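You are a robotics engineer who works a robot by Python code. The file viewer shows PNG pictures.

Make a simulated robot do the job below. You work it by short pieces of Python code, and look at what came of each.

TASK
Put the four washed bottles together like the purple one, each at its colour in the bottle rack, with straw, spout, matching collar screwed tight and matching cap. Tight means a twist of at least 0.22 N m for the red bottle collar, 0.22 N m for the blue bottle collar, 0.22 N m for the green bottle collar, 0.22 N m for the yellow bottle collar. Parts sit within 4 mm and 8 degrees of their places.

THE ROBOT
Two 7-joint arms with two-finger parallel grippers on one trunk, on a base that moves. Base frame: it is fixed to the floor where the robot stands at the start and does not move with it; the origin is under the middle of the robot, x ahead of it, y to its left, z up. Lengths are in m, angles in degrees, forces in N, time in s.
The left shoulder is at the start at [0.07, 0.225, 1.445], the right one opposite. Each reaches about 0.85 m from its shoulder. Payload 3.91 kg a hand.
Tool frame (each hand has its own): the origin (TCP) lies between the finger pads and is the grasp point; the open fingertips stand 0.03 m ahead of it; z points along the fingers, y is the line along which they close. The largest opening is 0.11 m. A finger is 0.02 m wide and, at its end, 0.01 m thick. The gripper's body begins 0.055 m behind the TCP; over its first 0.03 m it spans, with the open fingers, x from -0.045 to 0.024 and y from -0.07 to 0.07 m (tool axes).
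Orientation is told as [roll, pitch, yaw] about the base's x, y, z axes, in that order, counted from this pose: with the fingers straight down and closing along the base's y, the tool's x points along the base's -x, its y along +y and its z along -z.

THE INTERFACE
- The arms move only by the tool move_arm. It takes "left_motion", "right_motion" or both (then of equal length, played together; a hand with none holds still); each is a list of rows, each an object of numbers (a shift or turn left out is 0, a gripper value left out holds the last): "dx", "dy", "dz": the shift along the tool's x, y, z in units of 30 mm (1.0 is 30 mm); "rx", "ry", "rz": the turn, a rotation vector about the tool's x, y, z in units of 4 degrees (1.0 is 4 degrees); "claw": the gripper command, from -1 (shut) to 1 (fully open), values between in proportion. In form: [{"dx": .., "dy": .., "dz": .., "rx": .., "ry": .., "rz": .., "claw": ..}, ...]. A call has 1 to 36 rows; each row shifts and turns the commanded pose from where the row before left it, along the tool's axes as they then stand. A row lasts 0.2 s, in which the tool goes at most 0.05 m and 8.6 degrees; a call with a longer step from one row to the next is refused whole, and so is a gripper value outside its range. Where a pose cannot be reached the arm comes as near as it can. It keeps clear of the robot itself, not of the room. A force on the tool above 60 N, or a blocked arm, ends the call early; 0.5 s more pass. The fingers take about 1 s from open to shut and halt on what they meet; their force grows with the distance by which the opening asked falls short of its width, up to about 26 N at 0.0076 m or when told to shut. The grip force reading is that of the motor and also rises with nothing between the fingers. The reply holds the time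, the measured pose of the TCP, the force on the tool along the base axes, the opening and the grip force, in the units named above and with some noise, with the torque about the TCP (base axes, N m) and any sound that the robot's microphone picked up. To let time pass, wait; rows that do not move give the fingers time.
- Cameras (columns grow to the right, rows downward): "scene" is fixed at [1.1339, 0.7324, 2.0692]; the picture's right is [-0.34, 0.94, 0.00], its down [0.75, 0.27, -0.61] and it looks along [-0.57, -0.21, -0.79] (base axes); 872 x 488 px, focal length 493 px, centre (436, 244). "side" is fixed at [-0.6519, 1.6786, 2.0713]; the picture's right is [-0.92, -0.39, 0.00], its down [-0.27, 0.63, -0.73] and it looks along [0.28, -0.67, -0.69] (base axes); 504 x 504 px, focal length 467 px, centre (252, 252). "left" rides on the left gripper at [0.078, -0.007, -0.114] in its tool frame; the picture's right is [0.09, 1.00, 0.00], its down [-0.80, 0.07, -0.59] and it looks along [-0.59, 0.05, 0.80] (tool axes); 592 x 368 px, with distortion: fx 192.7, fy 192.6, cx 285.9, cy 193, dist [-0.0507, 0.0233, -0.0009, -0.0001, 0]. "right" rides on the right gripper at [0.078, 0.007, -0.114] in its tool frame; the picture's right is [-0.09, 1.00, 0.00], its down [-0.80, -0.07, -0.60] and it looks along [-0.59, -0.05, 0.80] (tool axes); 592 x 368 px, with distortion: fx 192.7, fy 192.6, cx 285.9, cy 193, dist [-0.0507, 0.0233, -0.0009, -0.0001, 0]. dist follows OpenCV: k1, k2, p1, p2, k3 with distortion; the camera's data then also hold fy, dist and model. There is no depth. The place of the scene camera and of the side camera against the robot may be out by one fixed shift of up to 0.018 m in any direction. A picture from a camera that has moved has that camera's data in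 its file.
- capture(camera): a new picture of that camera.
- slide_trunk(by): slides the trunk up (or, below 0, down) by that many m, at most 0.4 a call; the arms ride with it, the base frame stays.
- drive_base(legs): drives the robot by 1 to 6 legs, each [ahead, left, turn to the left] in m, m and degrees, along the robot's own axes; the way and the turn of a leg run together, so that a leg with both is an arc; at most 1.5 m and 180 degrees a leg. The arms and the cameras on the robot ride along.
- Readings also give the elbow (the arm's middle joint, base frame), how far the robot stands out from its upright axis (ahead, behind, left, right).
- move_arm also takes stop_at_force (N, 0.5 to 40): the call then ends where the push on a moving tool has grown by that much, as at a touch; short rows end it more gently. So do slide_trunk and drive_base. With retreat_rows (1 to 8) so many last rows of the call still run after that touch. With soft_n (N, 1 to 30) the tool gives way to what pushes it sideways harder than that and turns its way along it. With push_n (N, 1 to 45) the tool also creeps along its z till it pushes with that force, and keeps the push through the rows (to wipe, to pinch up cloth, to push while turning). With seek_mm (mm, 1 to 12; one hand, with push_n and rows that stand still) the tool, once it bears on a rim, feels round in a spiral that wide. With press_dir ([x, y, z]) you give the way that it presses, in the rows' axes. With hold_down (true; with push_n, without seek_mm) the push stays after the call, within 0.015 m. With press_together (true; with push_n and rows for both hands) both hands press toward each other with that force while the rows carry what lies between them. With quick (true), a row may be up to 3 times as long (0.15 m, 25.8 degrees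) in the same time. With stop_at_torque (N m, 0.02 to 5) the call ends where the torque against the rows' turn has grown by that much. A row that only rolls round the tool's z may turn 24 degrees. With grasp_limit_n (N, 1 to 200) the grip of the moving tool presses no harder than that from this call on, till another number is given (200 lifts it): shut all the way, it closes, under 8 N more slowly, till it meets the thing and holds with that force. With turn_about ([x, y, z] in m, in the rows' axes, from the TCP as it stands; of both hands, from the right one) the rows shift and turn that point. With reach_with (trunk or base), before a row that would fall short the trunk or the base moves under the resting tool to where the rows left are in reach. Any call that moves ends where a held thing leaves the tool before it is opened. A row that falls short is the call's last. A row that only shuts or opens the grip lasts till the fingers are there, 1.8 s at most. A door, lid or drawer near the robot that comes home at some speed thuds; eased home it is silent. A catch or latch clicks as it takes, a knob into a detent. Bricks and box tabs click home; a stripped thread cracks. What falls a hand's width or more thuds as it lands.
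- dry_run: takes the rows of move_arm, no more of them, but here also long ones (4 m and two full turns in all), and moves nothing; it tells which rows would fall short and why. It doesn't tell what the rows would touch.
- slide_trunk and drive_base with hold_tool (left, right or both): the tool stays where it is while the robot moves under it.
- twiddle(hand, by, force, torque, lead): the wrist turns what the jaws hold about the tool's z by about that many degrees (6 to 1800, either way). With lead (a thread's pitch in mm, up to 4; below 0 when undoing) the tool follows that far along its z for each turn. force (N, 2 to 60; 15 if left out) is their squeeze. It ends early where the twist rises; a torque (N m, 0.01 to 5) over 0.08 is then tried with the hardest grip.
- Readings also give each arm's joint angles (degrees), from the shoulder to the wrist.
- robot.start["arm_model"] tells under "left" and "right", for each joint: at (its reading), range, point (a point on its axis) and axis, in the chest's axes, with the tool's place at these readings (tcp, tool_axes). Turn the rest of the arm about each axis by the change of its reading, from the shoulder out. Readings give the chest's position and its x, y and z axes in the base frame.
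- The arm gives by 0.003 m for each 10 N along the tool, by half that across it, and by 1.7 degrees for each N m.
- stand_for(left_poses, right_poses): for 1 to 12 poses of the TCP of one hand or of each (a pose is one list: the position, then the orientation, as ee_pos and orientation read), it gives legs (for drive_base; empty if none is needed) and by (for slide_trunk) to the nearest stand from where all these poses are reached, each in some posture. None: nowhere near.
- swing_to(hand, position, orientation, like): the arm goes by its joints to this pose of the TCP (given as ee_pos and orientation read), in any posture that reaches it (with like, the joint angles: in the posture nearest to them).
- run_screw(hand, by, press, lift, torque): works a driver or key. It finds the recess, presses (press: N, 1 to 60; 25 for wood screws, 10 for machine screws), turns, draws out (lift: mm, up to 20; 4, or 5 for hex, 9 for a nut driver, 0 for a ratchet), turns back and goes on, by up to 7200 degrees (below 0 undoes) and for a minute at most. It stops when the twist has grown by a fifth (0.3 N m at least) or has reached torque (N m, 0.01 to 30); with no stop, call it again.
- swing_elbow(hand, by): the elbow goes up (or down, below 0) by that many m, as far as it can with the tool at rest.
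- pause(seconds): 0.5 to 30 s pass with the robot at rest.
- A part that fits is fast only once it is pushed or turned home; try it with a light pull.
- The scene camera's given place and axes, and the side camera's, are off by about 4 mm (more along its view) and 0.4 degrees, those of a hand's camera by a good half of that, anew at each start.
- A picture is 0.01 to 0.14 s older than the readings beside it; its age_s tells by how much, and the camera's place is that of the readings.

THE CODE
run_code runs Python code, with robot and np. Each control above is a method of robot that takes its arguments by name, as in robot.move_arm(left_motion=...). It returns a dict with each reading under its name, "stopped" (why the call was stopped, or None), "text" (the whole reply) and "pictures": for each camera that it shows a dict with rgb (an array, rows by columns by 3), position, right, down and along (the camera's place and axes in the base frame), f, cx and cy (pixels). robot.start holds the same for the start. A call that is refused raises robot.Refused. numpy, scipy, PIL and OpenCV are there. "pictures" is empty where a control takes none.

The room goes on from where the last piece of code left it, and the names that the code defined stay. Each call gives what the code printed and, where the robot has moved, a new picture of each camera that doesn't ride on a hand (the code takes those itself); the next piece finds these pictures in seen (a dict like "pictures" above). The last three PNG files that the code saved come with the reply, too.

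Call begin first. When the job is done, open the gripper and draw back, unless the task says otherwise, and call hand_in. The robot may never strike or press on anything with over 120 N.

Request:
begin()

```text
The code runs in /workdir/runs/start0.
time_s: 0.0
left_ee_pos: [0.338, 0.1643, 1.0174]
left_orientation: [0.0, 0.1, 0.0]
left_wrist_force: [0.3, -0.1, 0.3]
left_torque: [0.0, 0.03, 0.0]
left_grip_width: 0.11
left_gripper_force: 0.1
left_joint angles: [-19.8, -5.1, -2.6, 120.8, -27.5, -102.4, 27.7]
left_elbow: [-0.0109, 0.199, 1.1546]
right_ee_pos: [0.356, -0.1233, 1.0182]
right_orientation: [0.0, 0.1, 0.0]
right_wrist_force: [0.1, 0.4, 0.1]
right_torque: [0.03, 0.01, -0.02]
right_grip_width: 0.11
right_gripper_force: 0.1
right_joint angles: [-14.2, 1.9, -16.0, 116.8, -9.6, -102.7, 25.4]
right_elbow: [0.0163, -0.2321, 1.1497]
trunk travel left (down, up): [-0.94, 0.0]
robot x, y, heading: [-0.0027, -0.0003, -0.2]
stands out: [0.405, 0.265, 0.285, 0.29]
chest position: [0.0035, 0.0007, 1.4449]
chest axes: [[1.0, 0.0, -0.0019], [0.0, 1.0, 0.0], [0.0019, 0.0, 1.0]]
at 0 s; pictures: scene, side
```

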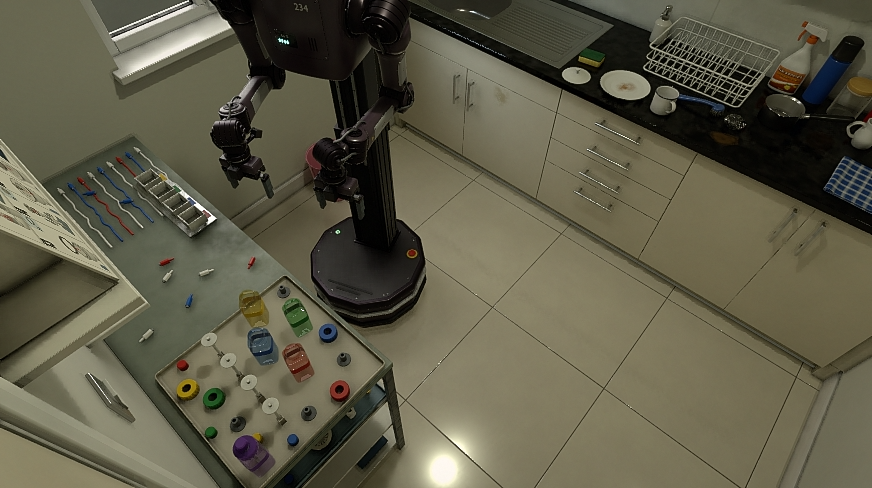

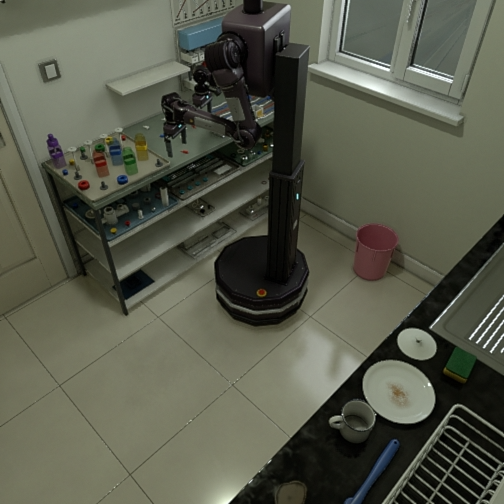

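```python
import numpy as np, cv2, json
from PIL import Image
print(robot.start.keys())
for k,v in robot.start.items():
    if k not in('pictures','text'): print(k, v)
pics=robot.start['pictures']
for k,p in pics.items(): print(k,{a:b for a,b in p.items() if a!='rgb'})
im=Image.fromarray(pics['scene']['rgb']).crop((130,260,420,488)).resize((1450,1140),Image.LANCZOS); im.save('a.png')
r=robot.capture(camera='left'); print(r.keys(), r['text'])
Image.fromarray(r['pictures']['left']['rgb']).resize((1184,736),Image.LANCZOS).save('b.png')
print({a:b for a,b in r['pictures']['left'].items() if a!='rgb'})
r=robot.capture(camera='right')
Image.fromarray(r['pictures']['right']['rgb']).resize((1184,736),Image.LANCZOS).save('c.png')
```

```text
dict_keys(['stopped', 'text', 'time_s', 'left_ee_pos', 'left_orientation', 'left_wrist_force', 'left_torque', 'left_grip_width', 'left_gripper_force', 'left_joint angles', 'left_elbow', 'right_ee_pos', 'right_orientation', 'right_wrist_force', 'right_torque', 'right_grip_width', 'right_gripper_force', 'right_joint angles', 'right_elbow', 'trunk travel left (down, up)', 'robot x, y, heading', 'stands out', 'chest position', 'chest axes', 'pictures', 'arm_model'])
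stopped None
time_s 0.0
left_ee_pos [0.338, 0.1643, 1.0174]
left_orientation [0.0, 0.1, 0.0]
left_wrist_force [0.3, -0.1, 0.3]
left_torque [0.0, 0.03, 0.0]
left_grip_width 0.11
left_gripper_force 0.1
left_joint angles [-19.8, -5.1, -2.6, 120.8, -27.5, -102.4, 27.7]
left_elbow [-0.0109, 0.199, 1.1546]
right_ee_pos [0.356, -0.1233, 1.0182]
right_orientation [0.0, 0.1, 0.0]
right_wrist_force [0.1, 0.4, 0.1]
right_torque [0.03, 0.01, -0.02]
right_grip_width 0.11
right_gripper_force 0.1
right_joint angles [-14.2, 1.9, -16.0, 116.8, -9.6, -102.7, 25.4]
right_elbow [0.0163, -0.2321, 1.1497]
trunk travel left (down, up) [-0.94, 0.0]
robot x, y, heading [-0.0027, -0.0003, -0.2]
stands out [0.405, 0.265, 0.285, 0.29]
chest position [0.0035, 0.0007, 1.4449]
chest axes [[1.0, 0.0, -0.0019], [0.0, 1.0, 0.0], [0.0019, 0.0, 1.0]]
arm_model {'left': {'at': [-19.81, -5.12, -2.61, 120.75, -27.5, -102.42, 27.67], 'range': [[-66.0, 170.0], [-23.0, 147.0], [-147.0, 147.0], [2.0, 144.0], [-84.0, 84.0], [-115.0, 115.0], [-172.0, 172.0]], 'point': [[0.0673, 0.155, 0.0003], [0.0673, 0.225, 0.0003], [0.0371, 0.2169, -0.0841], [-0.0146, 0.1973, -0.2877], [0.2689, 0.1972, -0.2521], [0.3337, 0.1632, -0.2358], [0.3339, 0.1632, -0.2908]], 'axis': [[0.0, -1.0, 0.0], [0.9415, 0.0, -0.3371], [0.3358, 0.0892, 0.9377], [-0.0128, -0.995, 0.0993], [-0.193, 0.0998, 0.9761], [-0.4644, -0.8856, -0.0013], [-0.0027, 0.0, 1.0]], 'slides': [False, False, False, False, False, False, False], 'tcp': [0.3342, 0.1632, -0.4258], 'tool_axes': [[-1.0, -0.0001, -0.0027], [-0.0001, 1.0, 0.0], [0.0027, 0.0, -1.0]]}, 'right': {'at': [-14.23, 1.94, -16.02, 116.77, -9.58, -102.69, 25.36], 'range': [[-66.0, 170.0], [-23.0, 147.0], [-147.0, 147.0], [2.0, 144.0], [-84.0, 84.0], [-115.0, 115.0], [-172.0, 172.0]], 'point': [[0.0673,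 -0.155, 0.0003], [0.0673, -0.225, 0.0003], [0.0454, -0.2281, -0.0869], [0.0127, -0.2296, -0.2953], [0.2847, -0.1532, -0.2524], [0.3507, -0.1219, -0.2357], [0.3509, -0.1219, -0.2907]], 'axis': [[0.0, -1.0, 0.0], [-0.9698, 0.0, 0.244], [-0.2439, -0.0338, -0.9692], [0.2756, -0.9606, -0.0358], [0.2011, 0.094, -0.975], [0.4282, -0.9037, 0.0012], [0.0027, 0.0, -1.0]], 'slides': [False, False, False, False, False, False, False], 'tcp': [0.3513, -0.1219, -0.4257], 'tool_axes': [[-1.0, 0.0001, -0.0027], [0.0001, 1.0, 0.0], [0.0027, 0.0, -1.0]]}}
scene {'position': array([1.1339, 0.7324, 2.0692]), 'right': array([-0.3378,  0.9412,  0.    ]), 'down': array([ 0.7475,  0.2683, -0.6076]), 'along': array([-0.5719, -0.2053, -0.7942]), 'f': 493.1, 'cx': 436.0, 'cy': 244.0, 'age_s': 0.063}
right {'position': array([ 0.2773, -0.1159,  1.1304]), 'right': array([0.0872, 0.9962, 0.0015]), 'down': array([ 0.801 , -0.071 ,  0.5945]), 'along': array([ 0.5923, -0.0507, -0.8041]), 'f': 192.7, 'cx': 285.9, 'cy': 193.0, 'fy': 192.6, 'dist': array([-0.0507,  0.0233, -0.0009, -0.0001,  0.    ]), 'model': 'radial', 'age_s': 0.017}
left {'position': array([0.2614, 0.1563, 1.1327]), 'right': array([-8.86e-02,  9.96e-01, -3.00e-04]), 'down': array([0.8012, 0.0715, 0.5941]), 'along': array([ 0.5918,  0.0524, -0.8044]), 'f': 192.7, 'cx': 285.9, 'cy': 193.0, 'fy': 192.6, 'dist': array([-0.0507,  0.0233, -0.0009, -0.0001,  0.    ]), 'model': 'radial', 'age_s': 0.044}
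side {'position': array([-0.6519,  1.6786,  2.0713]), 'right': array([-0.9211, -0.3894,  0.    ]), 'down': array([-0.267 ,  0.6315, -0.728 ]), 'along': array([ 0.2835, -0.6705, -0.6856]), 'f': 467.3, 'cx': 252.0, 'cy': 252.0, 'age_s': 0.125}
dict_keys(['stopped', 'text', 'taken', 'pictures']) taken
{'position': array([0.2614, 0.1563, 1.1327]), 'right': array([-8.86e-02,  9.96e-01, -3.00e-04]), 'down': array([0.8012, 0.0715, 0.5941]), 'along': array([ 0.5918,  0.0524, -0.8044]), 'f': 192.7, 'cx': 285.9, 'cy': 193.0, 'fy': 192.6, 'dist': array([-0.0507,  0.0233, -0.0009, -0.0001,  0.    ]), 'model': 'radial', 'age_s': 0.044}
at 0 s; pictures: a.png, b.png, c.png
```

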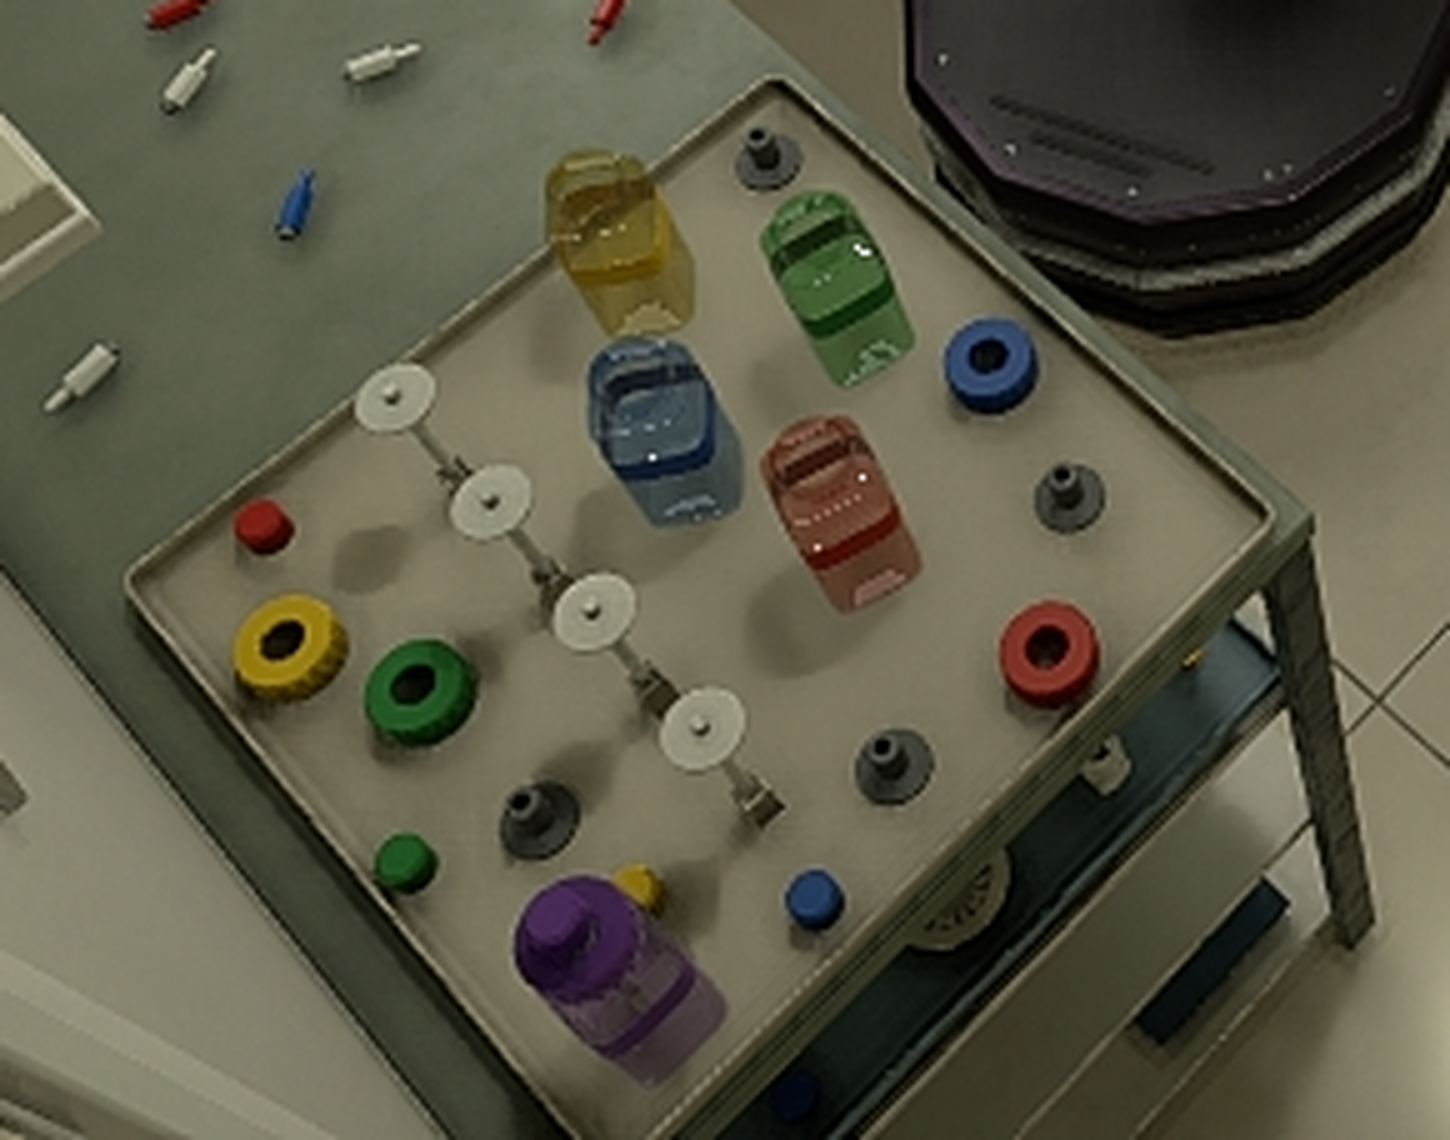

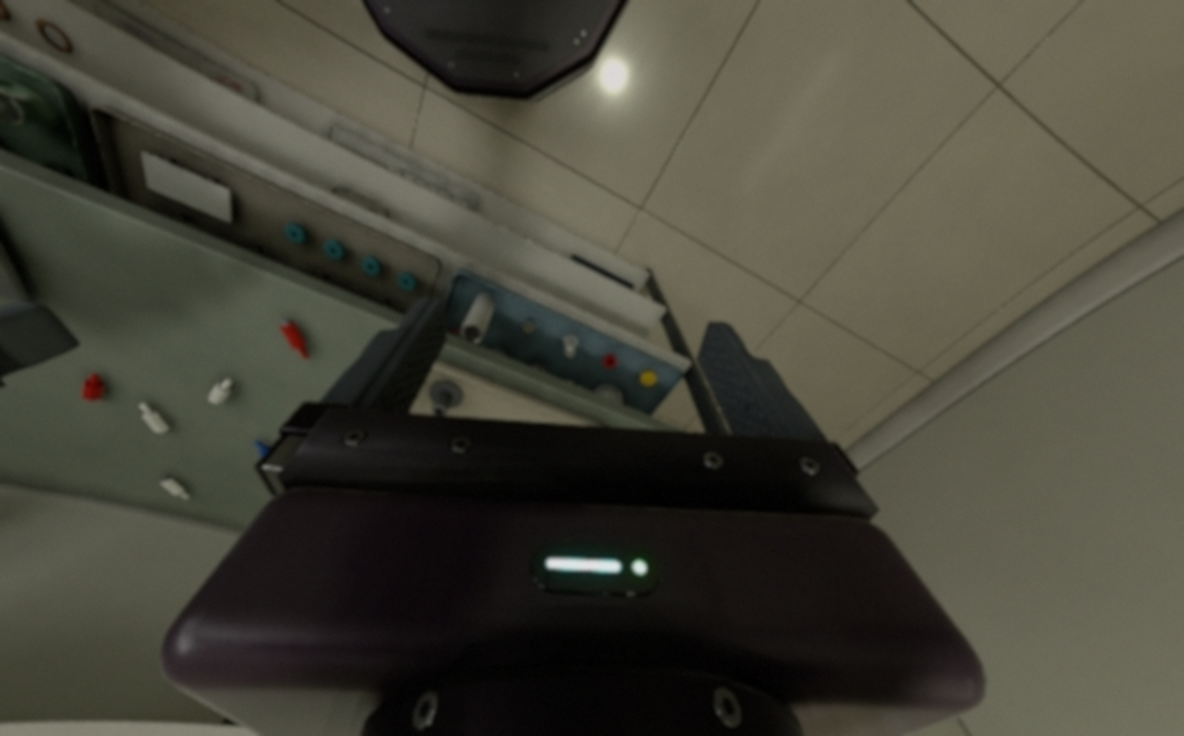

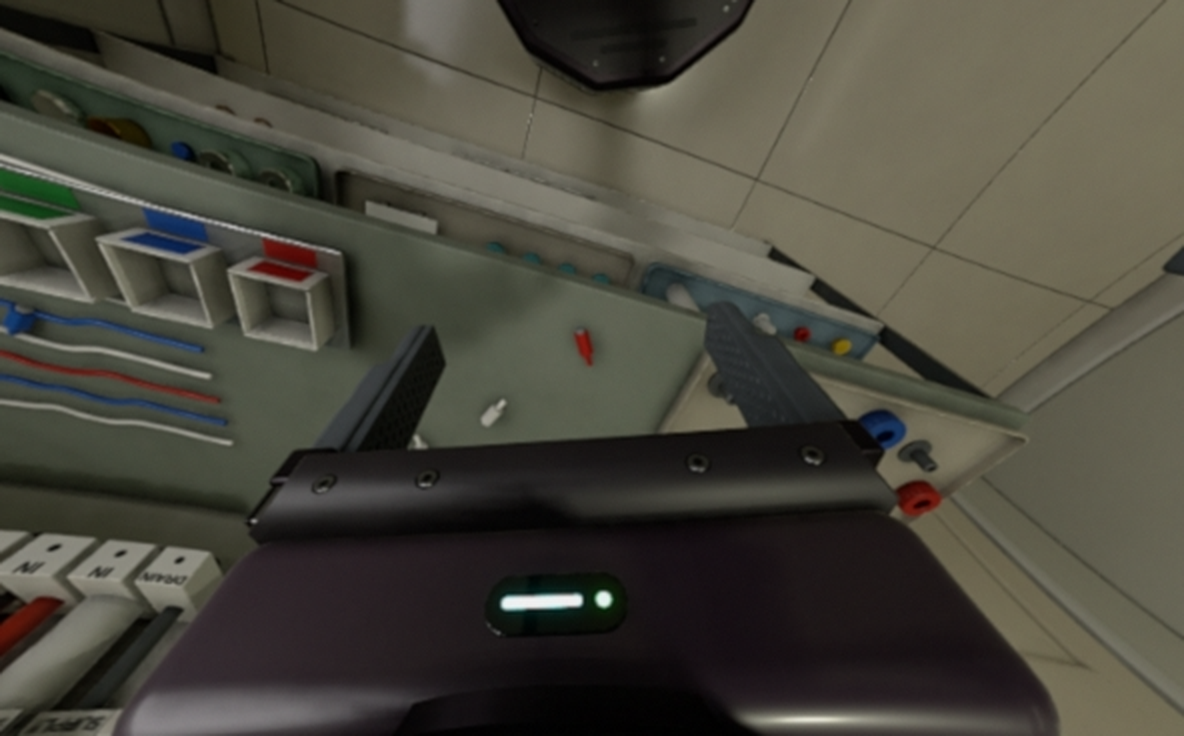

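```python
def crop(rgb,box,s,name):
    im=Image.fromarray(rgb).crop(box); im=im.resize((int(im.width*s),int(im.height*s)),Image.BICUBIC); im.save(name)
crop(pics['scene']['rgb'],(0,110,300,380),4.5,'a.png')
crop(pics['side']['rgb'],(30,90,190,230),8,'b.png')
crop(pics['side']['rgb'],(0,0,330,330),3.5,'c.png')
import time
```

```text
at 0 s; pictures: a.png, b.png, c.png
```

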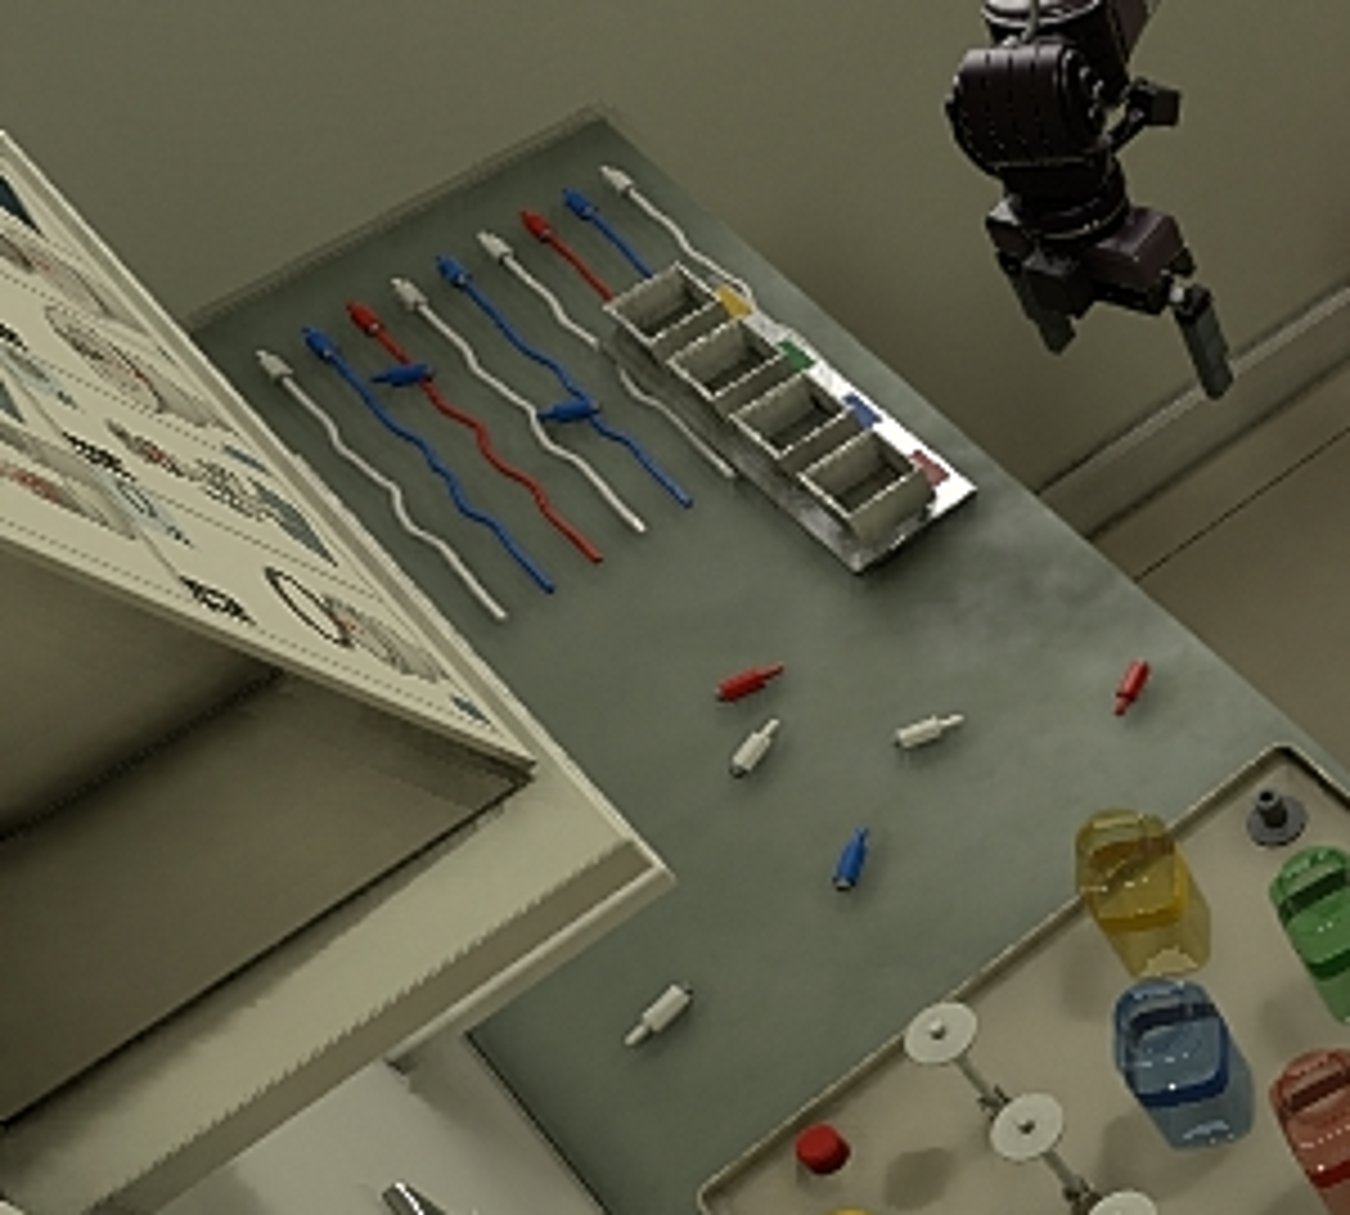

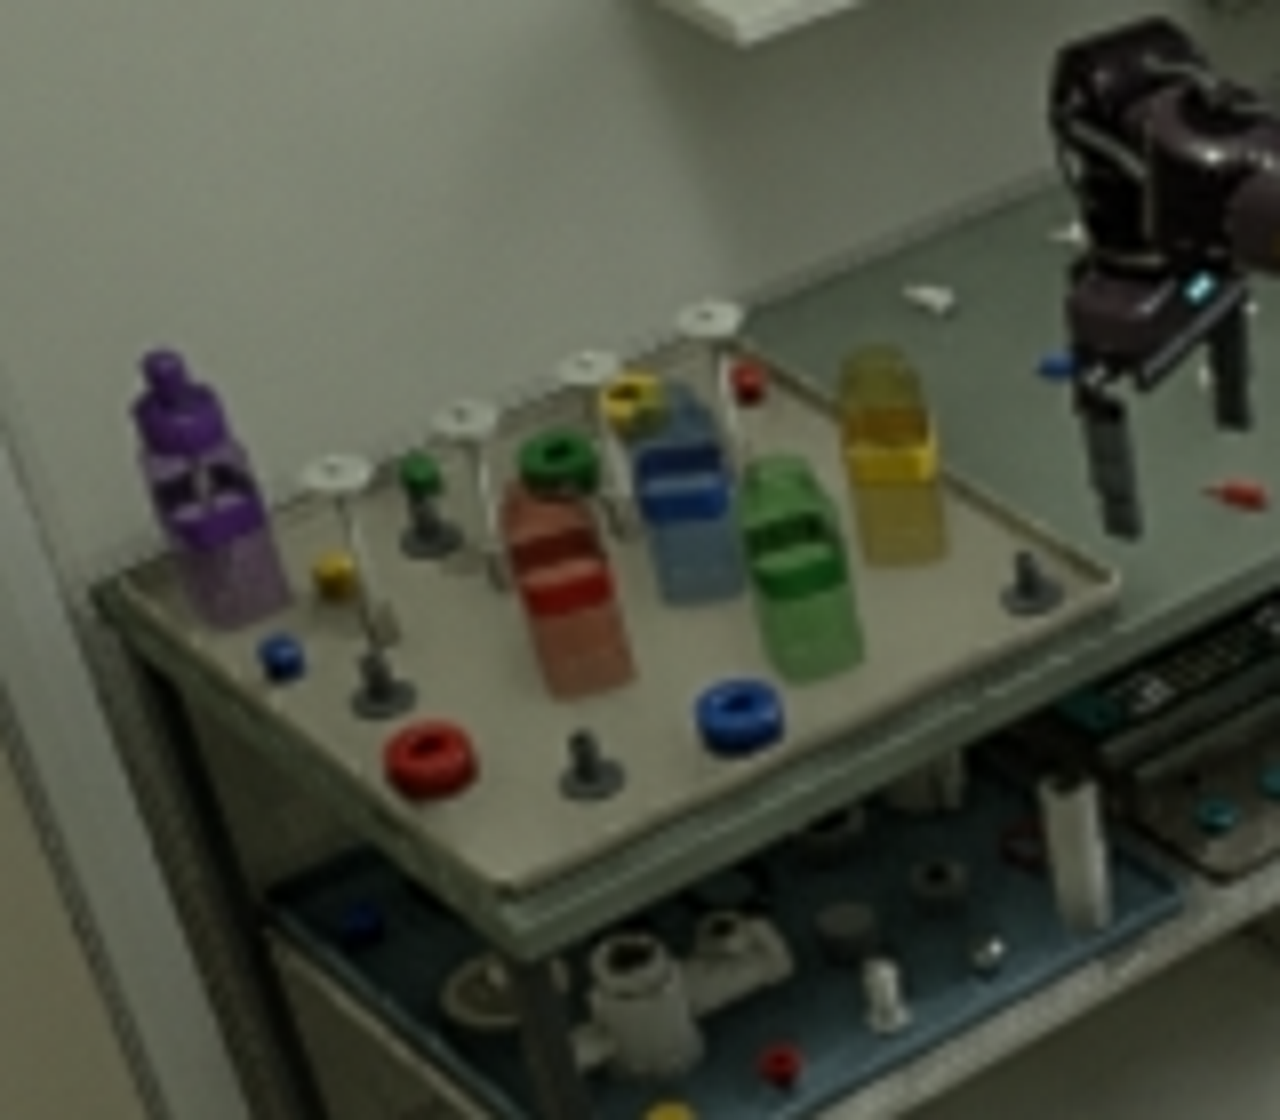

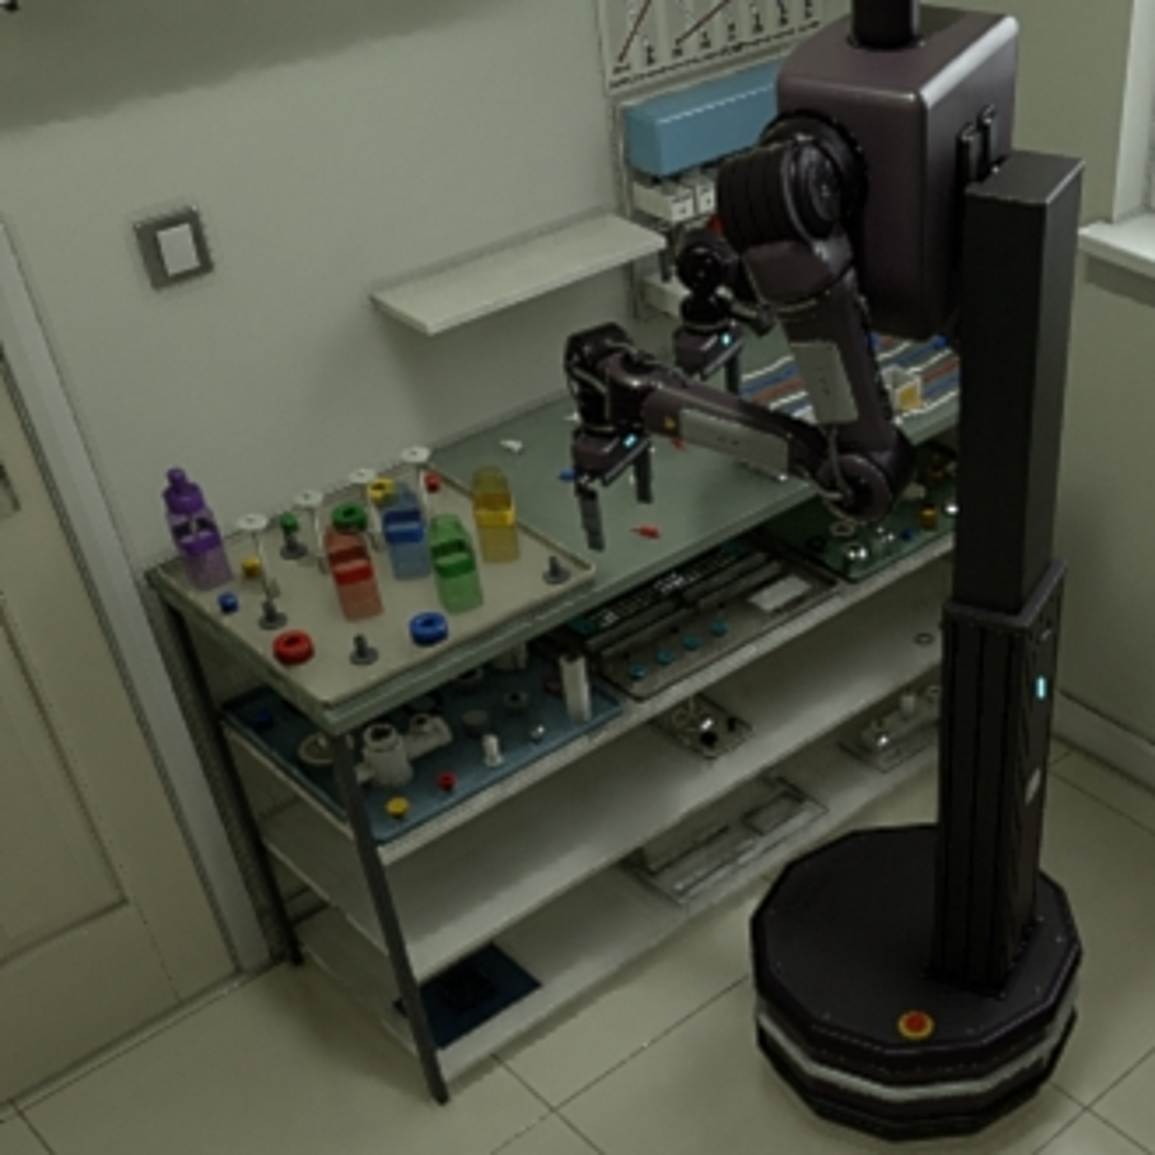

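```python
from scipy.spatial.transform import Rotation as Rot
def ray(p,u,v):
    if 'dist' in p:
        K=np.array([[p['f'],0,p['cx']],[0,p['fy'],p['cy']],[0,0,1]])
        xy=cv2.undistortPointsIter(np.array([[[u,v]]],float),K,np.array(p['dist'],float),None,None,(3,50,1e-9))[0,0]
    else: xy=np.array([(u-p['cx'])/p['f'],(v-p['cy'])/p['f']])
    d=np.array(p['along'])+xy[0]*np.array(p['right'])+xy[1]*np.array(p['down'])
    return np.array(p['position'],float),d/np.linalg.norm(d)
def proj(p,X):
    X=np.atleast_2d(X)-p['position']
    c=np.stack([X@p['right'],X@p['down'],X@p['along']],1)
    x,y=c[:,0]/c[:,2],c[:,1]/c[:,2]
    if 'dist' in p:
        k1,k2,p1,p2,k3=p['dist']; r2=x*x+y*y; g=1+k1*r2+k2*r2*r2+k3*r2**3
        x,y=x*g+2*p1*x*y+p2*(r2+2*x*x), y*g+p1*(r2+2*y*y)+2*p2*x*y
    return np.stack([p['f']*x+p['cx'],p.get('fy',p['f'])*y+p['cy']],1)
def onz(p,u,v,z):
    o,d=ray(p,u,v); return o+d*(z-o[2])/d[2]
def tri(obs):
    A=np.zeros((3,3));b=np.zeros(3);rs=[]
    for p,u,v in obs:
        o,d=ray(p,u,v);M=np.eye(3)-np.outer(d,d);A+=M;b+=M@o;rs.append((o,M))
    X=np.linalg.solve(A,b); return X,[round(float(np.linalg.norm(M@(X-o))),4) for o,M in rs]
np.set_printoptions(precision=4,suppress=True,linewidth=150)
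S0,D0=pics['scene'],pics['side']
pairs={'redcollar':((1047,648),(428,745)),'bluecollar':((988,358),(738,700)),'greencollar':((415,685),(557,452)),'yellowcollar':((283,640),(630,392)),
'redcap':((260,522),(747,372)),'greencap':((403,858),(418,463)),'bluecap':((812,895),(280,648)),'yellowcap':((635,885),(333,568)),
'spoutA':((760,135),(1025,555)),'spoutB':((1062,475),(583,738)),'spoutC':((882,742),(372,655)),
'straw1':((392,398),(710,318)),'straw2':((490,502),(587,367)),'straw3':((592,612),(465,415)),'straw4':((700,728),(337,470)),
'purpletop':((548,920),(162,360)),'traycornerFR':((775,78),(1118,575)),'traycornerFL':((1275,517),(505,888)),'traycornerBR':((128,582),(715,335)),
'ybot':((590,185),(878,358)),'gbot':((812,225),(778,470))}
for k,(a,b) in pairs.items():
    X,e=tri([(S0,130+a[0]/5,260+a[1]/5),(D0,30+b[0]/8,90+b[1]/8)]); print(k,X,e)
for k,(u,v) in {'pocket_r':(860,470),'pocket_b':(790,410),'pocket_g':(727,357),'pocket_y':(663,303)}.items():
    print(k,onz(S0,u/4.5,110+v/4.5,0.86))
for k,(u,v) in {'bench_FR':(600,105),'benchF':(1140,590),'benchBR':(190,330),'benchB':(470,1035)}.items():
    print(k,onz(S0,u/4.5,110+v/4.5,0.80))
```

```text
redcollar [0.7667 0.3316 0.8188] [0.0022, 0.0022]
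bluecollar [0.6268 0.2247 0.8194] [0.0027, 0.0027]
greencollar [0.8948 0.0336 0.8193] [0.0021, 0.0021]
yellowcollar [ 0.8971 -0.0471  0.8186] [0.0031, 0.0031]
redcap [ 0.8453 -0.103   0.8149] [0.0038, 0.0038]
greencap [0.9702 0.0786 0.818 ] [0.0028, 0.0028]
bluecap [0.9173 0.2781 0.8143] [0.0015, 0.0015]
yellowcap [0.9432 0.1949 0.8159] [0.0008, 0.0008]
spoutA [0.5452 0.0337 0.8284] [0.0017, 0.0017]
spoutB [0.6798 0.299  0.8266] [0.0017, 0.0017]
spoutC [0.8426 0.2799 0.8301] [0.0011, 0.0011]
straw1 [ 0.7892 -0.0148  0.9125] [0.0016, 0.0016]
straw2 [0.8216 0.0672 0.9141] [0.0012, 0.0012]
straw3 [0.8533 0.1462 0.9151] [0.0023, 0.0023]
straw4 [0.8849 0.2255 0.9141] [0.002, 0.002]
purpletop [0.9907 0.2306 0.9658] [0.002, 0.002]
traycornerFR [0.4968 0.01   0.811 ] [0.003, 0.003]
traycornerFL [0.6552 0.4122 0.8053] [0.0012, 0.0012]
traycornerBR [ 0.8984 -0.1461  0.8117] [0.0004, 0.0004]
ybot [0.6478 0.0142 0.9265] [0.0061, 0.0061]
gbot [0.6311 0.1427 0.9265] [0.0031, 0.0031]
pocket_r [ 0.4175 -0.3667  0.86  ]
pocket_b [ 0.3861 -0.4514  0.86  ]
pocket_g [ 0.3574 -0.5301  0.86  ]
pocket_y [ 0.3269 -0.6135  0.86  ]
bench_FR [ 0.1069 -0.8945  0.8   ]
benchF [ 0.4097 -0.1594  0.8   ]
benchBR [ 0.4386 -1.014   0.8   ]
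benchB [ 0.8568 -0.3607  0.8   ]
at 0 s; pictures: none, as the robot has not moved
```

```python
R0=np.diag([-1.,1,-1])
def ori2R(o): return Rot.from_euler('xyz',o,degrees=True).as_matrix()@R0
def R2ori(R): return Rot.from_matrix(R@R0).as_euler('xyz',degrees=True)
TH=-21.5
RB=Rot.from_euler('z',TH,degrees=True).as_matrix()
def W(u,v=None,z=None):
    return RB@(np.array([u,v,z],float) if v is not None else np.array(u,float))
def B(X): return RB.T@np.array(X,float)
def RO(yaw=0,pitch=0,roll=0):
    # orientation in bench frame; pitch<0 : fingers point ahead
    return RB@Rot.from_euler('xyz',[roll,pitch,yaw],degrees=True).as_matrix()@R0
st=dict(robot.start)
def upd(r):
    for k,v in r.items():
        if k!='pictures': st[k]=v
    return r
def pose(h): return np.array(st[h+'_ee_pos'],float),ori2R(st[h+'_orientation'])
def show(h=None):
    for hh in ([h] if h else ['left','right']):
        p,R=pose(hh)
        print(hh,'B',B(p),'ori',np.round(R2ori(RB.T@R),1),'F',st[hh+'_wrist_force'],'T',st[hh+'_torque'],'w',st[hh+'_grip_width'],'gf',st[hh+'_gripper_force'],'q',st[hh+'_joint angles'])
    x=st['robot x, y, heading']; print('  t',st['time_s'],'base',B([x[0],x[1],0])[:2],round(x[2]-TH,2),'chest z',st['chest position'][2],'stopped',st['stopped'])
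def mkrows(p0,Ra,p1,Rb,step=0.03,rstep=6,claw=None,nmin=1):
    rv=Rot.from_matrix(Ra.T@Rb).as_rotvec()
    n=max(nmin,int(np.ceil(np.linalg.norm(p1-p0)/step)),int(np.ceil(np.degrees(np.linalg.norm(rv))/rstep)))
    rows=[];R=Ra.copy();dR=Rot.from_rotvec(rv/n).as_matrix()
    for i in range(n):
        d=R.T@(p1-p0)/n/0.03; w=np.degrees(rv/n)/4
        row=dict(dx=float(d[0]),dy=float(d[1]),dz=float(d[2]),rx=float(w[0]),ry=float(w[1]),rz=float(w[2]))
        if claw is not None: row['claw']=float(claw)
        rows.append(row);R=R@dR
    return rows
def mv(h,rows,**kw):
    r=upd(robot.move_arm(**{h+'_motion':rows},**kw))
    if r['stopped']: print('STOP:',r['stopped'])
    return r
def goto(h,p1,R1=None,step=0.03,rstep=6,claw=None,nmin=1,**kw):
    p0,Ra=pose(h)
    if R1 is None:R1=Ra
    rows=mkrows(p0,Ra,np.array(p1,float),R1,step,rstep,claw,nmin)
    for i in range(0,len(rows),36):
        r=mv(h,rows[i:i+36],**kw)
        if r['stopped']:break
    return r
def dry(h,p1,R1):
    p0,Ra=pose(h); rows=mkrows(p0,Ra,np.array(p1,float),R1,0.05,10)
    r=robot.dry_run(**{h+'_motion':rows}); return r['text']
def cap(c):
    return robot.capture(camera=c)['pictures'][c]
# kinematic model
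AM=robot.start['arm_model']
def fk(h,q):
    m=AM[h];R=np.eye(3);t=np.zeros(3);pts=[]
    for i in range(7):
        a=np.array(m['axis'][i]);a/=np.linalg.norm(a);p=np.array(m['point'][i])
        pts.append(R@p+t)
        Ri=Rot.from_rotvec(a*np.radians(q[i]-m['at'][i])).as_matrix()
        t=t+R@(p-Ri@p);R=R@Ri
    return R@np.array(m['tcp'])+t,R@np.array(m['tool_axes']).T,pts
for h in AM:
    P=np.array(AM[h]['point']);print(h,np.linalg.norm(P[3]-P[1]),np.linalg.norm(P[5]-P[3]),np.linalg.norm(P[5]-AM[h]['tcp']))
X,e=tri([(S0,150,305.5),(D0,428/3.5,322/3.5)]);print('shelf',B(X),e)
for u,v in [(372,292),(665,236),(620,213)]: print(B(onz(D0,u/3.5,v/3.5,X[2])))
for k,(a,b) in pairs.items():
    X,e=tri([(S0,130+a[0]/5,260+a[1]/5),(D0,30+b[0]/8,90+b[1]/8)]); print(k,B(X))
show()
```

```text
left 0.30069735615731646 0.35379275006704136 0.19000065789359782
right 0.30063546031697597 0.3597157905902937 0.19000094736605924
shelf [0.7858 0.1935 1.062 ] [0.0079, 0.0079]
[0.9385 0.1815 1.062 ]
[ 0.791  -0.2504  1.062 ]
[ 0.9129 -0.2598  1.062 ]
redcollar [0.5918 0.5895 0.8188]
bluecollar [0.5008 0.4388 0.8194]
greencollar [0.8202 0.3592 0.8193]
yellowcollar [0.8519 0.285  0.8186]
redcap [0.8242 0.214  0.8149]
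greencap [0.8738 0.4287 0.818 ]
bluecap [0.7515 0.5949 0.8143]
yellowcap [0.8061 0.527  0.8159]
spoutA [0.4949 0.2312 0.8284]
spoutB [0.5229 0.5273 0.8266]
spoutC [0.6814 0.5692 0.8301]
straw1 [0.7397 0.2755 0.9125]
straw2 [0.7398 0.3636 0.9141]
straw3 [0.7403 0.4488 0.9151]
straw4 [0.7407 0.5341 0.9141]
purpletop [0.8372 0.5776 0.9658]
traycornerFR [0.4586 0.1913 0.811 ]
traycornerFL [0.4586 0.6236 0.8053]
traycornerBR [0.8895 0.1933 0.8117]
ybot [0.5975 0.2506 0.9265]
gbot [0.5348 0.3641 0.9265]
left B [0.2543 0.2767 1.0174] ori [-0.   0.1 21.5] F [0.3, -0.1, 0.3] T [0.0, 0.03, 0.0] w 0.11 gf 0.1 q [-19.8, -5.1, -2.6, 120.8, -27.5, -102.4, 27.7]
right B [0.3764 0.0158 1.0182] ori [-0.   0.1 21.5] F [0.1, 0.4, 0.1] T [0.03, 0.01, -0.02] w 0.11 gf 0.1 q [-14.2, 1.9, -16.0, 116.8, -9.6, -102.7, 25.4]
  t 0.0 base [-0.0024 -0.0013] 21.3 chest z 1.4449 stopped None
at 0 s; pictures: none, as the robot has not moved
```

```python
rows=[dict(dz=-1.0)]*3
upd(robot.move_arm(left_motion=rows,right_motion=rows)); show()
r=upd(robot.drive_base(legs=[[0,0,-21.3],[0.08,0.22,0]])); print(r['text']); show()
```

```text
left B [0.2536 0.2746 1.0175] ori [-0.   0.1 21.5] F [-0.3, 0.0, 0.1] T [-0.02, 0.0, -0.04] w 0.11 gf 0.0 q [-20.0, -5.1, -2.7, 120.9, -27.5, -102.5, 27.8]
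right B [0.3738 0.0166 1.05  ] ori [-0.   0.1 21.5] F [-0.1, -0.1, 0.2] T [0.0, 0.01, -0.02] w 0.11 gf 0.0 q [-14.4, -7.6, -8.4, 120.2, -29.6, -109.3, 34.6]
  t 1.8 base [-0.0024 -0.0013] 21.3 chest z 1.4448 stopped None
time_s: 5.3
left_ee_pos: [0.5289, 0.2074, 1.0175]
left_orientation: [-0.1, 0.1, -21.2]
left_wrist_force: [-0.3, 1.0, 0.3]
left_torque: [0.0, -0.04, 0.03]
left_grip_width: 0.11
left_gripper_force: 0.1
left_joint angles: [-20.0, -5.2, -2.6, 121.0, -27.5, -102.6, 27.6]
left_elbow: [0.2128, 0.3686, 1.1565]
right_ee_pos: [0.4419, -0.065, 1.0482]
right_orientation: [0.0, 0.1, -21.3]
right_wrist_force: [0.9, 0.0, -0.3]
right_torque: [0.0, 0.01, -0.03]
right_grip_width: 0.11
right_gripper_force: 0.1
right_joint angles: [-14.4, -7.6, -8.4, 120.1, -29.6, -109.2, 34.6]
right_elbow: [0.1051, 0.0001, 1.1515]
trunk travel left (down, up): [-0.94, 0.0]
robot x, y, heading: [0.1532, 0.177, -21.4]
stands out: [0.406, 0.265, 0.286, 0.286]
chest position: [0.1602, 0.1762, 1.4451]
chest axes: [[0.9319, -0.3627, -0.0023], [0.3627, 0.9319, -0.0008], [0.0024, -0.0001, 1.0]]
left B [0.4161 0.3868 1.0175] ori [-0.1  0.1  0.3] F [-0.3, 1.0, 0.3] T [0.0, -0.04, 0.03] w 0.11 gf 0.1 q [-20.0, -5.2, -2.6, 121.0, -27.5, -102.6, 27.6]
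right B [0.435  0.1015 1.0482] ori [0.  0.1 0.2] F [0.9, 0.0, -0.3] T [0.0, 0.01, -0.03] w 0.11 gf 0.1 q [-14.4, -7.6, -8.4, 120.1, -29.6, -109.2, 34.6]
  t 5.3 base [0.0777 0.2208] 0.1 chest z 1.4451 stopped None
at 5 s; pictures: scene, side
```

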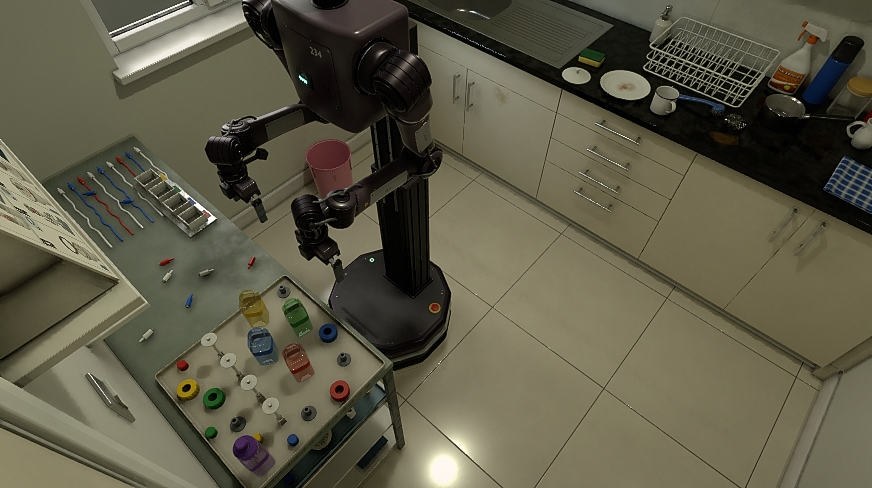

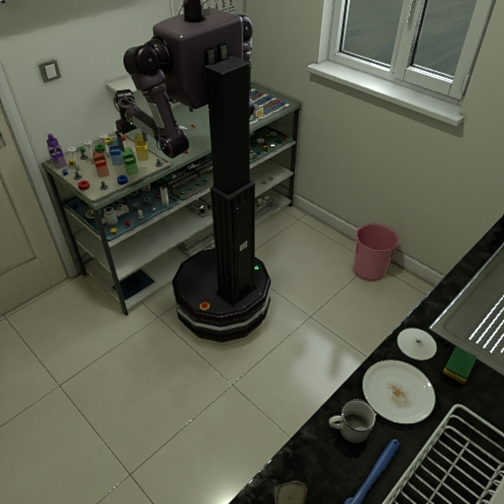

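```python
r=robot.dry_run(left_motion=[dict(dz=-1.0)]*3); print(r)
print(dry('left',W(0.55,0.40,1.06),RO()))
print(dry('left',W(0.65,0.40,1.06),RO()))
print(dry('left',W(0.75,0.40,1.06),RO()))
print(dry('right',W(0.60,0.10,1.06),RO()))
```

```text
{'stopped': None, 'text': "left hand would fall short: row 1, 2, 3 (row 1: the arm would meet the robot's body; short by 0.03 m and 0.0 degrees; another posture of the arm reaches the last pose; with reach_with the robot looks for a place from which the rows are in reach)", 'left hand would fall short': "row 1, 2, 3 (row 1: the arm would meet the robot's body; short by 0.03 m and 0.0 degrees; another posture of the arm reaches the last pose; with reach_with the robot looks for a place from which the rows are in reach)", 'pictures': {}}
left hand would fall short: row 1, 2, 3 (row 1: the arm would meet the robot's body; short by 0.047 m and 0.0 degrees; another posture of the arm reaches the last pose; with reach_with the robot looks for a place from which the rows are in reach)
left hand would fall short: row 1, 2, 3, 4, 5 (row 1: the arm would meet the robot's body; short by 0.048 m and 0.0 degrees; another posture of the arm reaches the last pose; with reach_with the robot looks for a place from which the rows are in reach)
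left hand would fall short: row 1, 2, 3, 4, 5, 6, 7 (row 1: the arm would meet the robot's body; short by 0.048 m and 0.0 degrees; another posture of the arm reaches the last pose; with reach_with the robot looks for a place from which the rows are in reach)
right hand would fall short: row 1, 2, 3, 4 (row 1: the arm would meet the robot's body; short by 0.041 m and 0.0 degrees; another posture of the arm reaches the last pose; with reach_with the robot looks for a place from which the rows are in reach)
at 5 s; pictures: scene, side
```

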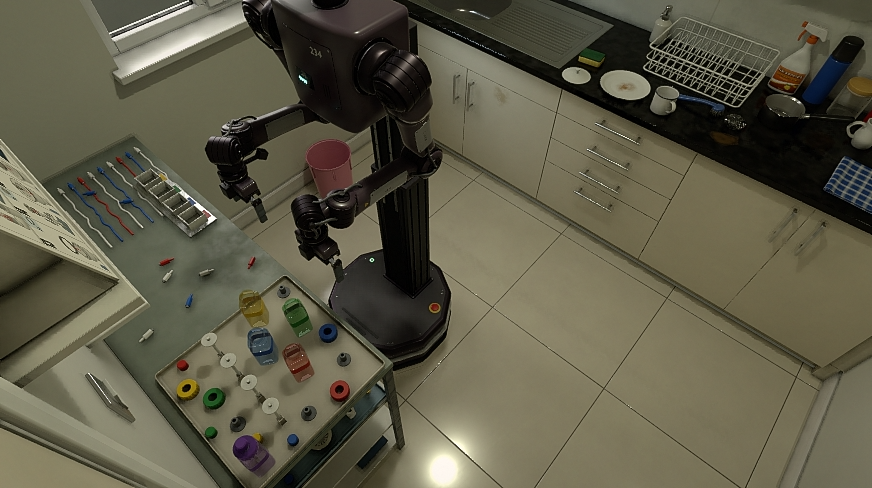

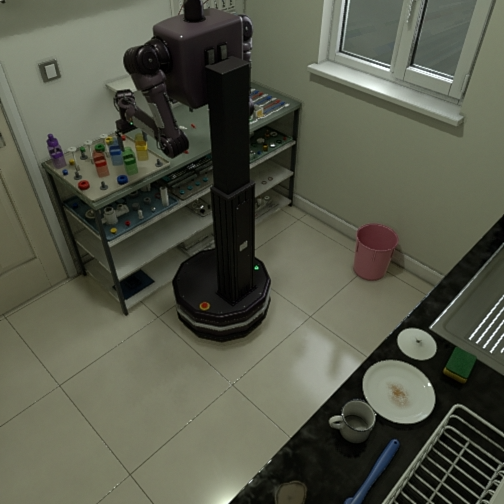

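```python
for h in('left','right'):
    r=upd(robot.swing_elbow(hand=h,by=0.10)); print(r['text'][:200]); show(h); print(B(st[h+'_elbow']))
print(dry('left',W(0.55,0.40,1.06),RO()))
print(dry('left',W(0.65,0.40,1.06),RO()))
print(dry('left',W(0.75,0.40,1.06),RO()))
print(dry('right',W(0.60,0.10,1.06),RO()))
```

```text
time_s: 5.8
left_ee_pos: [0.529, 0.2068, 1.0182]
left_orientation: [0.0, 0.1, -21.3]
left_wrist_force: [-0.3, 0.0, 0.0]
left_torque: [0.0, 0.02, 0.03]
left_grip_width: 0.11
left_gripper_force: 0.1
lef
left B [0.4164 0.3863 1.0182] ori [0.  0.1 0.2] F [-0.3, 0.0, 0.0] T [0.0, 0.02, 0.03] w 0.11 gf 0.1 q [-19.9, -5.2, -2.6, 121.0, -27.5, -102.6, 27.6]
  t 5.8 base [0.0777 0.2208] 0.1 chest z 1.4448 stopped None
[0.0629 0.4209 1.1565]
time_s: 6.3
left_ee_pos: [0.5287, 0.2067, 1.0184]
left_orientation: [0.0, 0.1, -21.3]
left_wrist_force: [-0.7, -0.2, 0.2]
left_torque: [0.02, 0.01, -0.01]
left_grip_width: 0.11
left_gripper_force: 0.0
right B [0.4339 0.1003 1.0489] ori [0.  0.1 0.2] F [0.3, 0.1, -0.1] T [-0.04, 0.0, -0.01] w 0.11 gf 0.1 q [-14.4, -7.6, -8.4, 120.1, -29.6, -109.2, 34.6]
  t 6.3 base [0.0777 0.2208] 0.1 chest z 1.4448 stopped None
[0.0978 0.0386 1.1515]
left hand would fall short: row 1, 2, 3 (row 1: the arm would meet the robot's body; short by 0.047 m and 0.0 degrees; another posture of the arm reaches the last pose; with reach_with the robot looks for a place from which the rows are in reach)
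left hand would fall short: row 1, 2, 3, 4, 5 (row 1: the arm would meet the robot's body; short by 0.048 m and 0.0 degrees; another posture of the arm reaches the last pose; with reach_with the robot looks for a place from which the rows are in reach)
left hand would fall short: row 1, 2, 3, 4, 5, 6, 7 (row 1: the arm would meet the robot's body; short by 0.048 m and 0.0 degrees; another posture of the arm reaches the last pose; with reach_with the robot looks for a place from which the rows are in reach)
right hand would fall short: row 1, 2, 3, 4 (row 1: the arm would meet the robot's body; short by 0.042 m and 0.0 degrees; another posture of the arm reaches the last pose; with reach_with the robot looks for a place from which the rows are in reach)
at 6 s; pictures: scene, side
```

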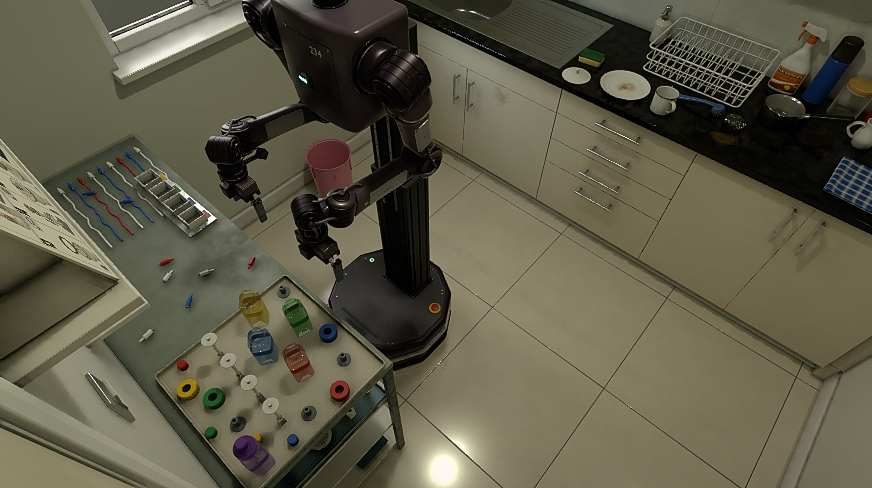

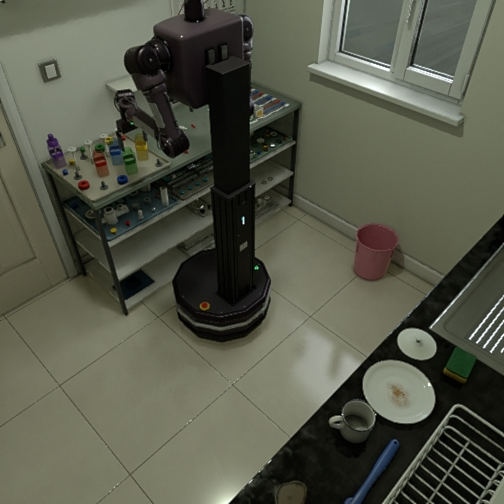

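```python
print(r['text'][-300:])
from scipy.optimize import least_squares
def chest():
    return np.array(st['chest position']),np.array(st['chest axes']).T
def ik(h,p,R,q0,C=None,wreg=0.002,elb=None):
    c,CR=C if C else chest()
    pl=CR.T@(np.array(p)-c);Rl=CR.T@R
    lo=np.array(AM[h]['range'])[:,0]+1;hi=np.array(AM[h]['range'])[:,1]-1
    q0=np.clip(q0,lo+.1,hi-.1)
    def f(q):
        P,RR,pts=fk(h,q)
        e=[(P-pl)*100,Rot.from_matrix(RR@Rl.T).as_rotvec()*20,(q-q0)*wreg]
        if elb is not None:e.append([(abs(pts[3][1])-elb)*10])
        return np.concatenate(e)
    s=least_squares(f,q0,bounds=(lo,hi));P,RR,pts=fk(h,s.x)
    return s.x,np.linalg.norm(P-pl),c+CR@pts[3]
for e in (0.2,0.25,0.3,0.35,0.4,0.45):
    q,err,el=ik('left',W(0.55,0.40,1.06),RO(),st['left_joint angles'],elb=e); print(e,np.round(q),round(err,4),B(el))
for rows in ([dict(dx=-1)]*3,[dict(dy=1)]*3,[dict(dz=1)]*2,[dict(rz=2)]*10,[dict(rz=-2)]*10,[dict(ry=2)]*3,[dict(ry=-2)]*3):
    print(rows[0],robot.dry_run(left_motion=rows)['text'])
```

```text
approached as far as the arm can: row 1
trunk travel left (down, up): [-0.94, 0.0]
robot x, y, heading: [0.1532, 0.177, -21.4]
stands out: [0.405, 0.265, 0.285, 0.287]
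chest position: [0.1586, 0.176, 1.4448]
chest axes: [[0.9319, -0.3628, -0.0018], [0.3628, 0.9319, -0.0001], [0.0017, -0.0006, 1.0]]
0.2 [   7.   -5.   -2.  102.  -14. -110.   15.] 0.0 [0.2059 0.4218 1.1507]
0.25 [   9.    5.  -16.  101.   22. -110.   -6.] 0.0 [0.2147 0.4698 1.1523]
0.3 [  15.   13.  -28.   98.   51. -114.  -24.] 0.0001 [0.2415 0.5079 1.1652]
0.35 [  15.   14.  -29.   98.   53. -114.  -24.] 0.0004 [0.2422 0.5097 1.1658]
0.4 [  15.   14.  -30.   98.   54. -114.  -25.] 0.0007 [0.2429 0.5115 1.1665]
0.45 [  15.   15.  -30.   98.   55. -114.  -25.] 0.001 [0.2435 0.5131 1.1671]
{'dx': -1} left hand would fall short: row 1, 2, 3 (row 1: the arm would meet the robot's body; short by 0.03 m and 0.0 degrees; another posture of the arm reaches the last pose; with reach_with the robot looks for a place from which the rows are in reach)
{'dy': 1} left hand would fall short: row 1, 2, 3 (row 1: the arm would meet the robot's body; short by 0.03 m and 0.0 degrees; another posture of the arm reaches the last pose; with reach_with the robot looks for a place from which the rows are in reach)
{'dz': 1} every row is in reach
{'rz': 2} left hand would fall short: row 1, 2, 3, 4, 5, 6, 7, 8, 9, 10 (row 1: the arm would meet the robot's body; short by 0.0 m and 8.0 degrees; another posture of the arm reaches the last pose; with reach_with the robot looks for a place from which the rows are in reach)
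{'rz': -2} every row is in reach
{'ry': 2} left hand would fall short: row 1, 2, 3 (row 1: the arm would meet the robot's body; short by 0.0 m and 8.0 degrees; another posture of the arm reaches the last pose; with reach_with the robot looks for a place from which the rows are in reach)
{'ry': -2} every row is in reach
at 6 s; pictures: scene, side
```

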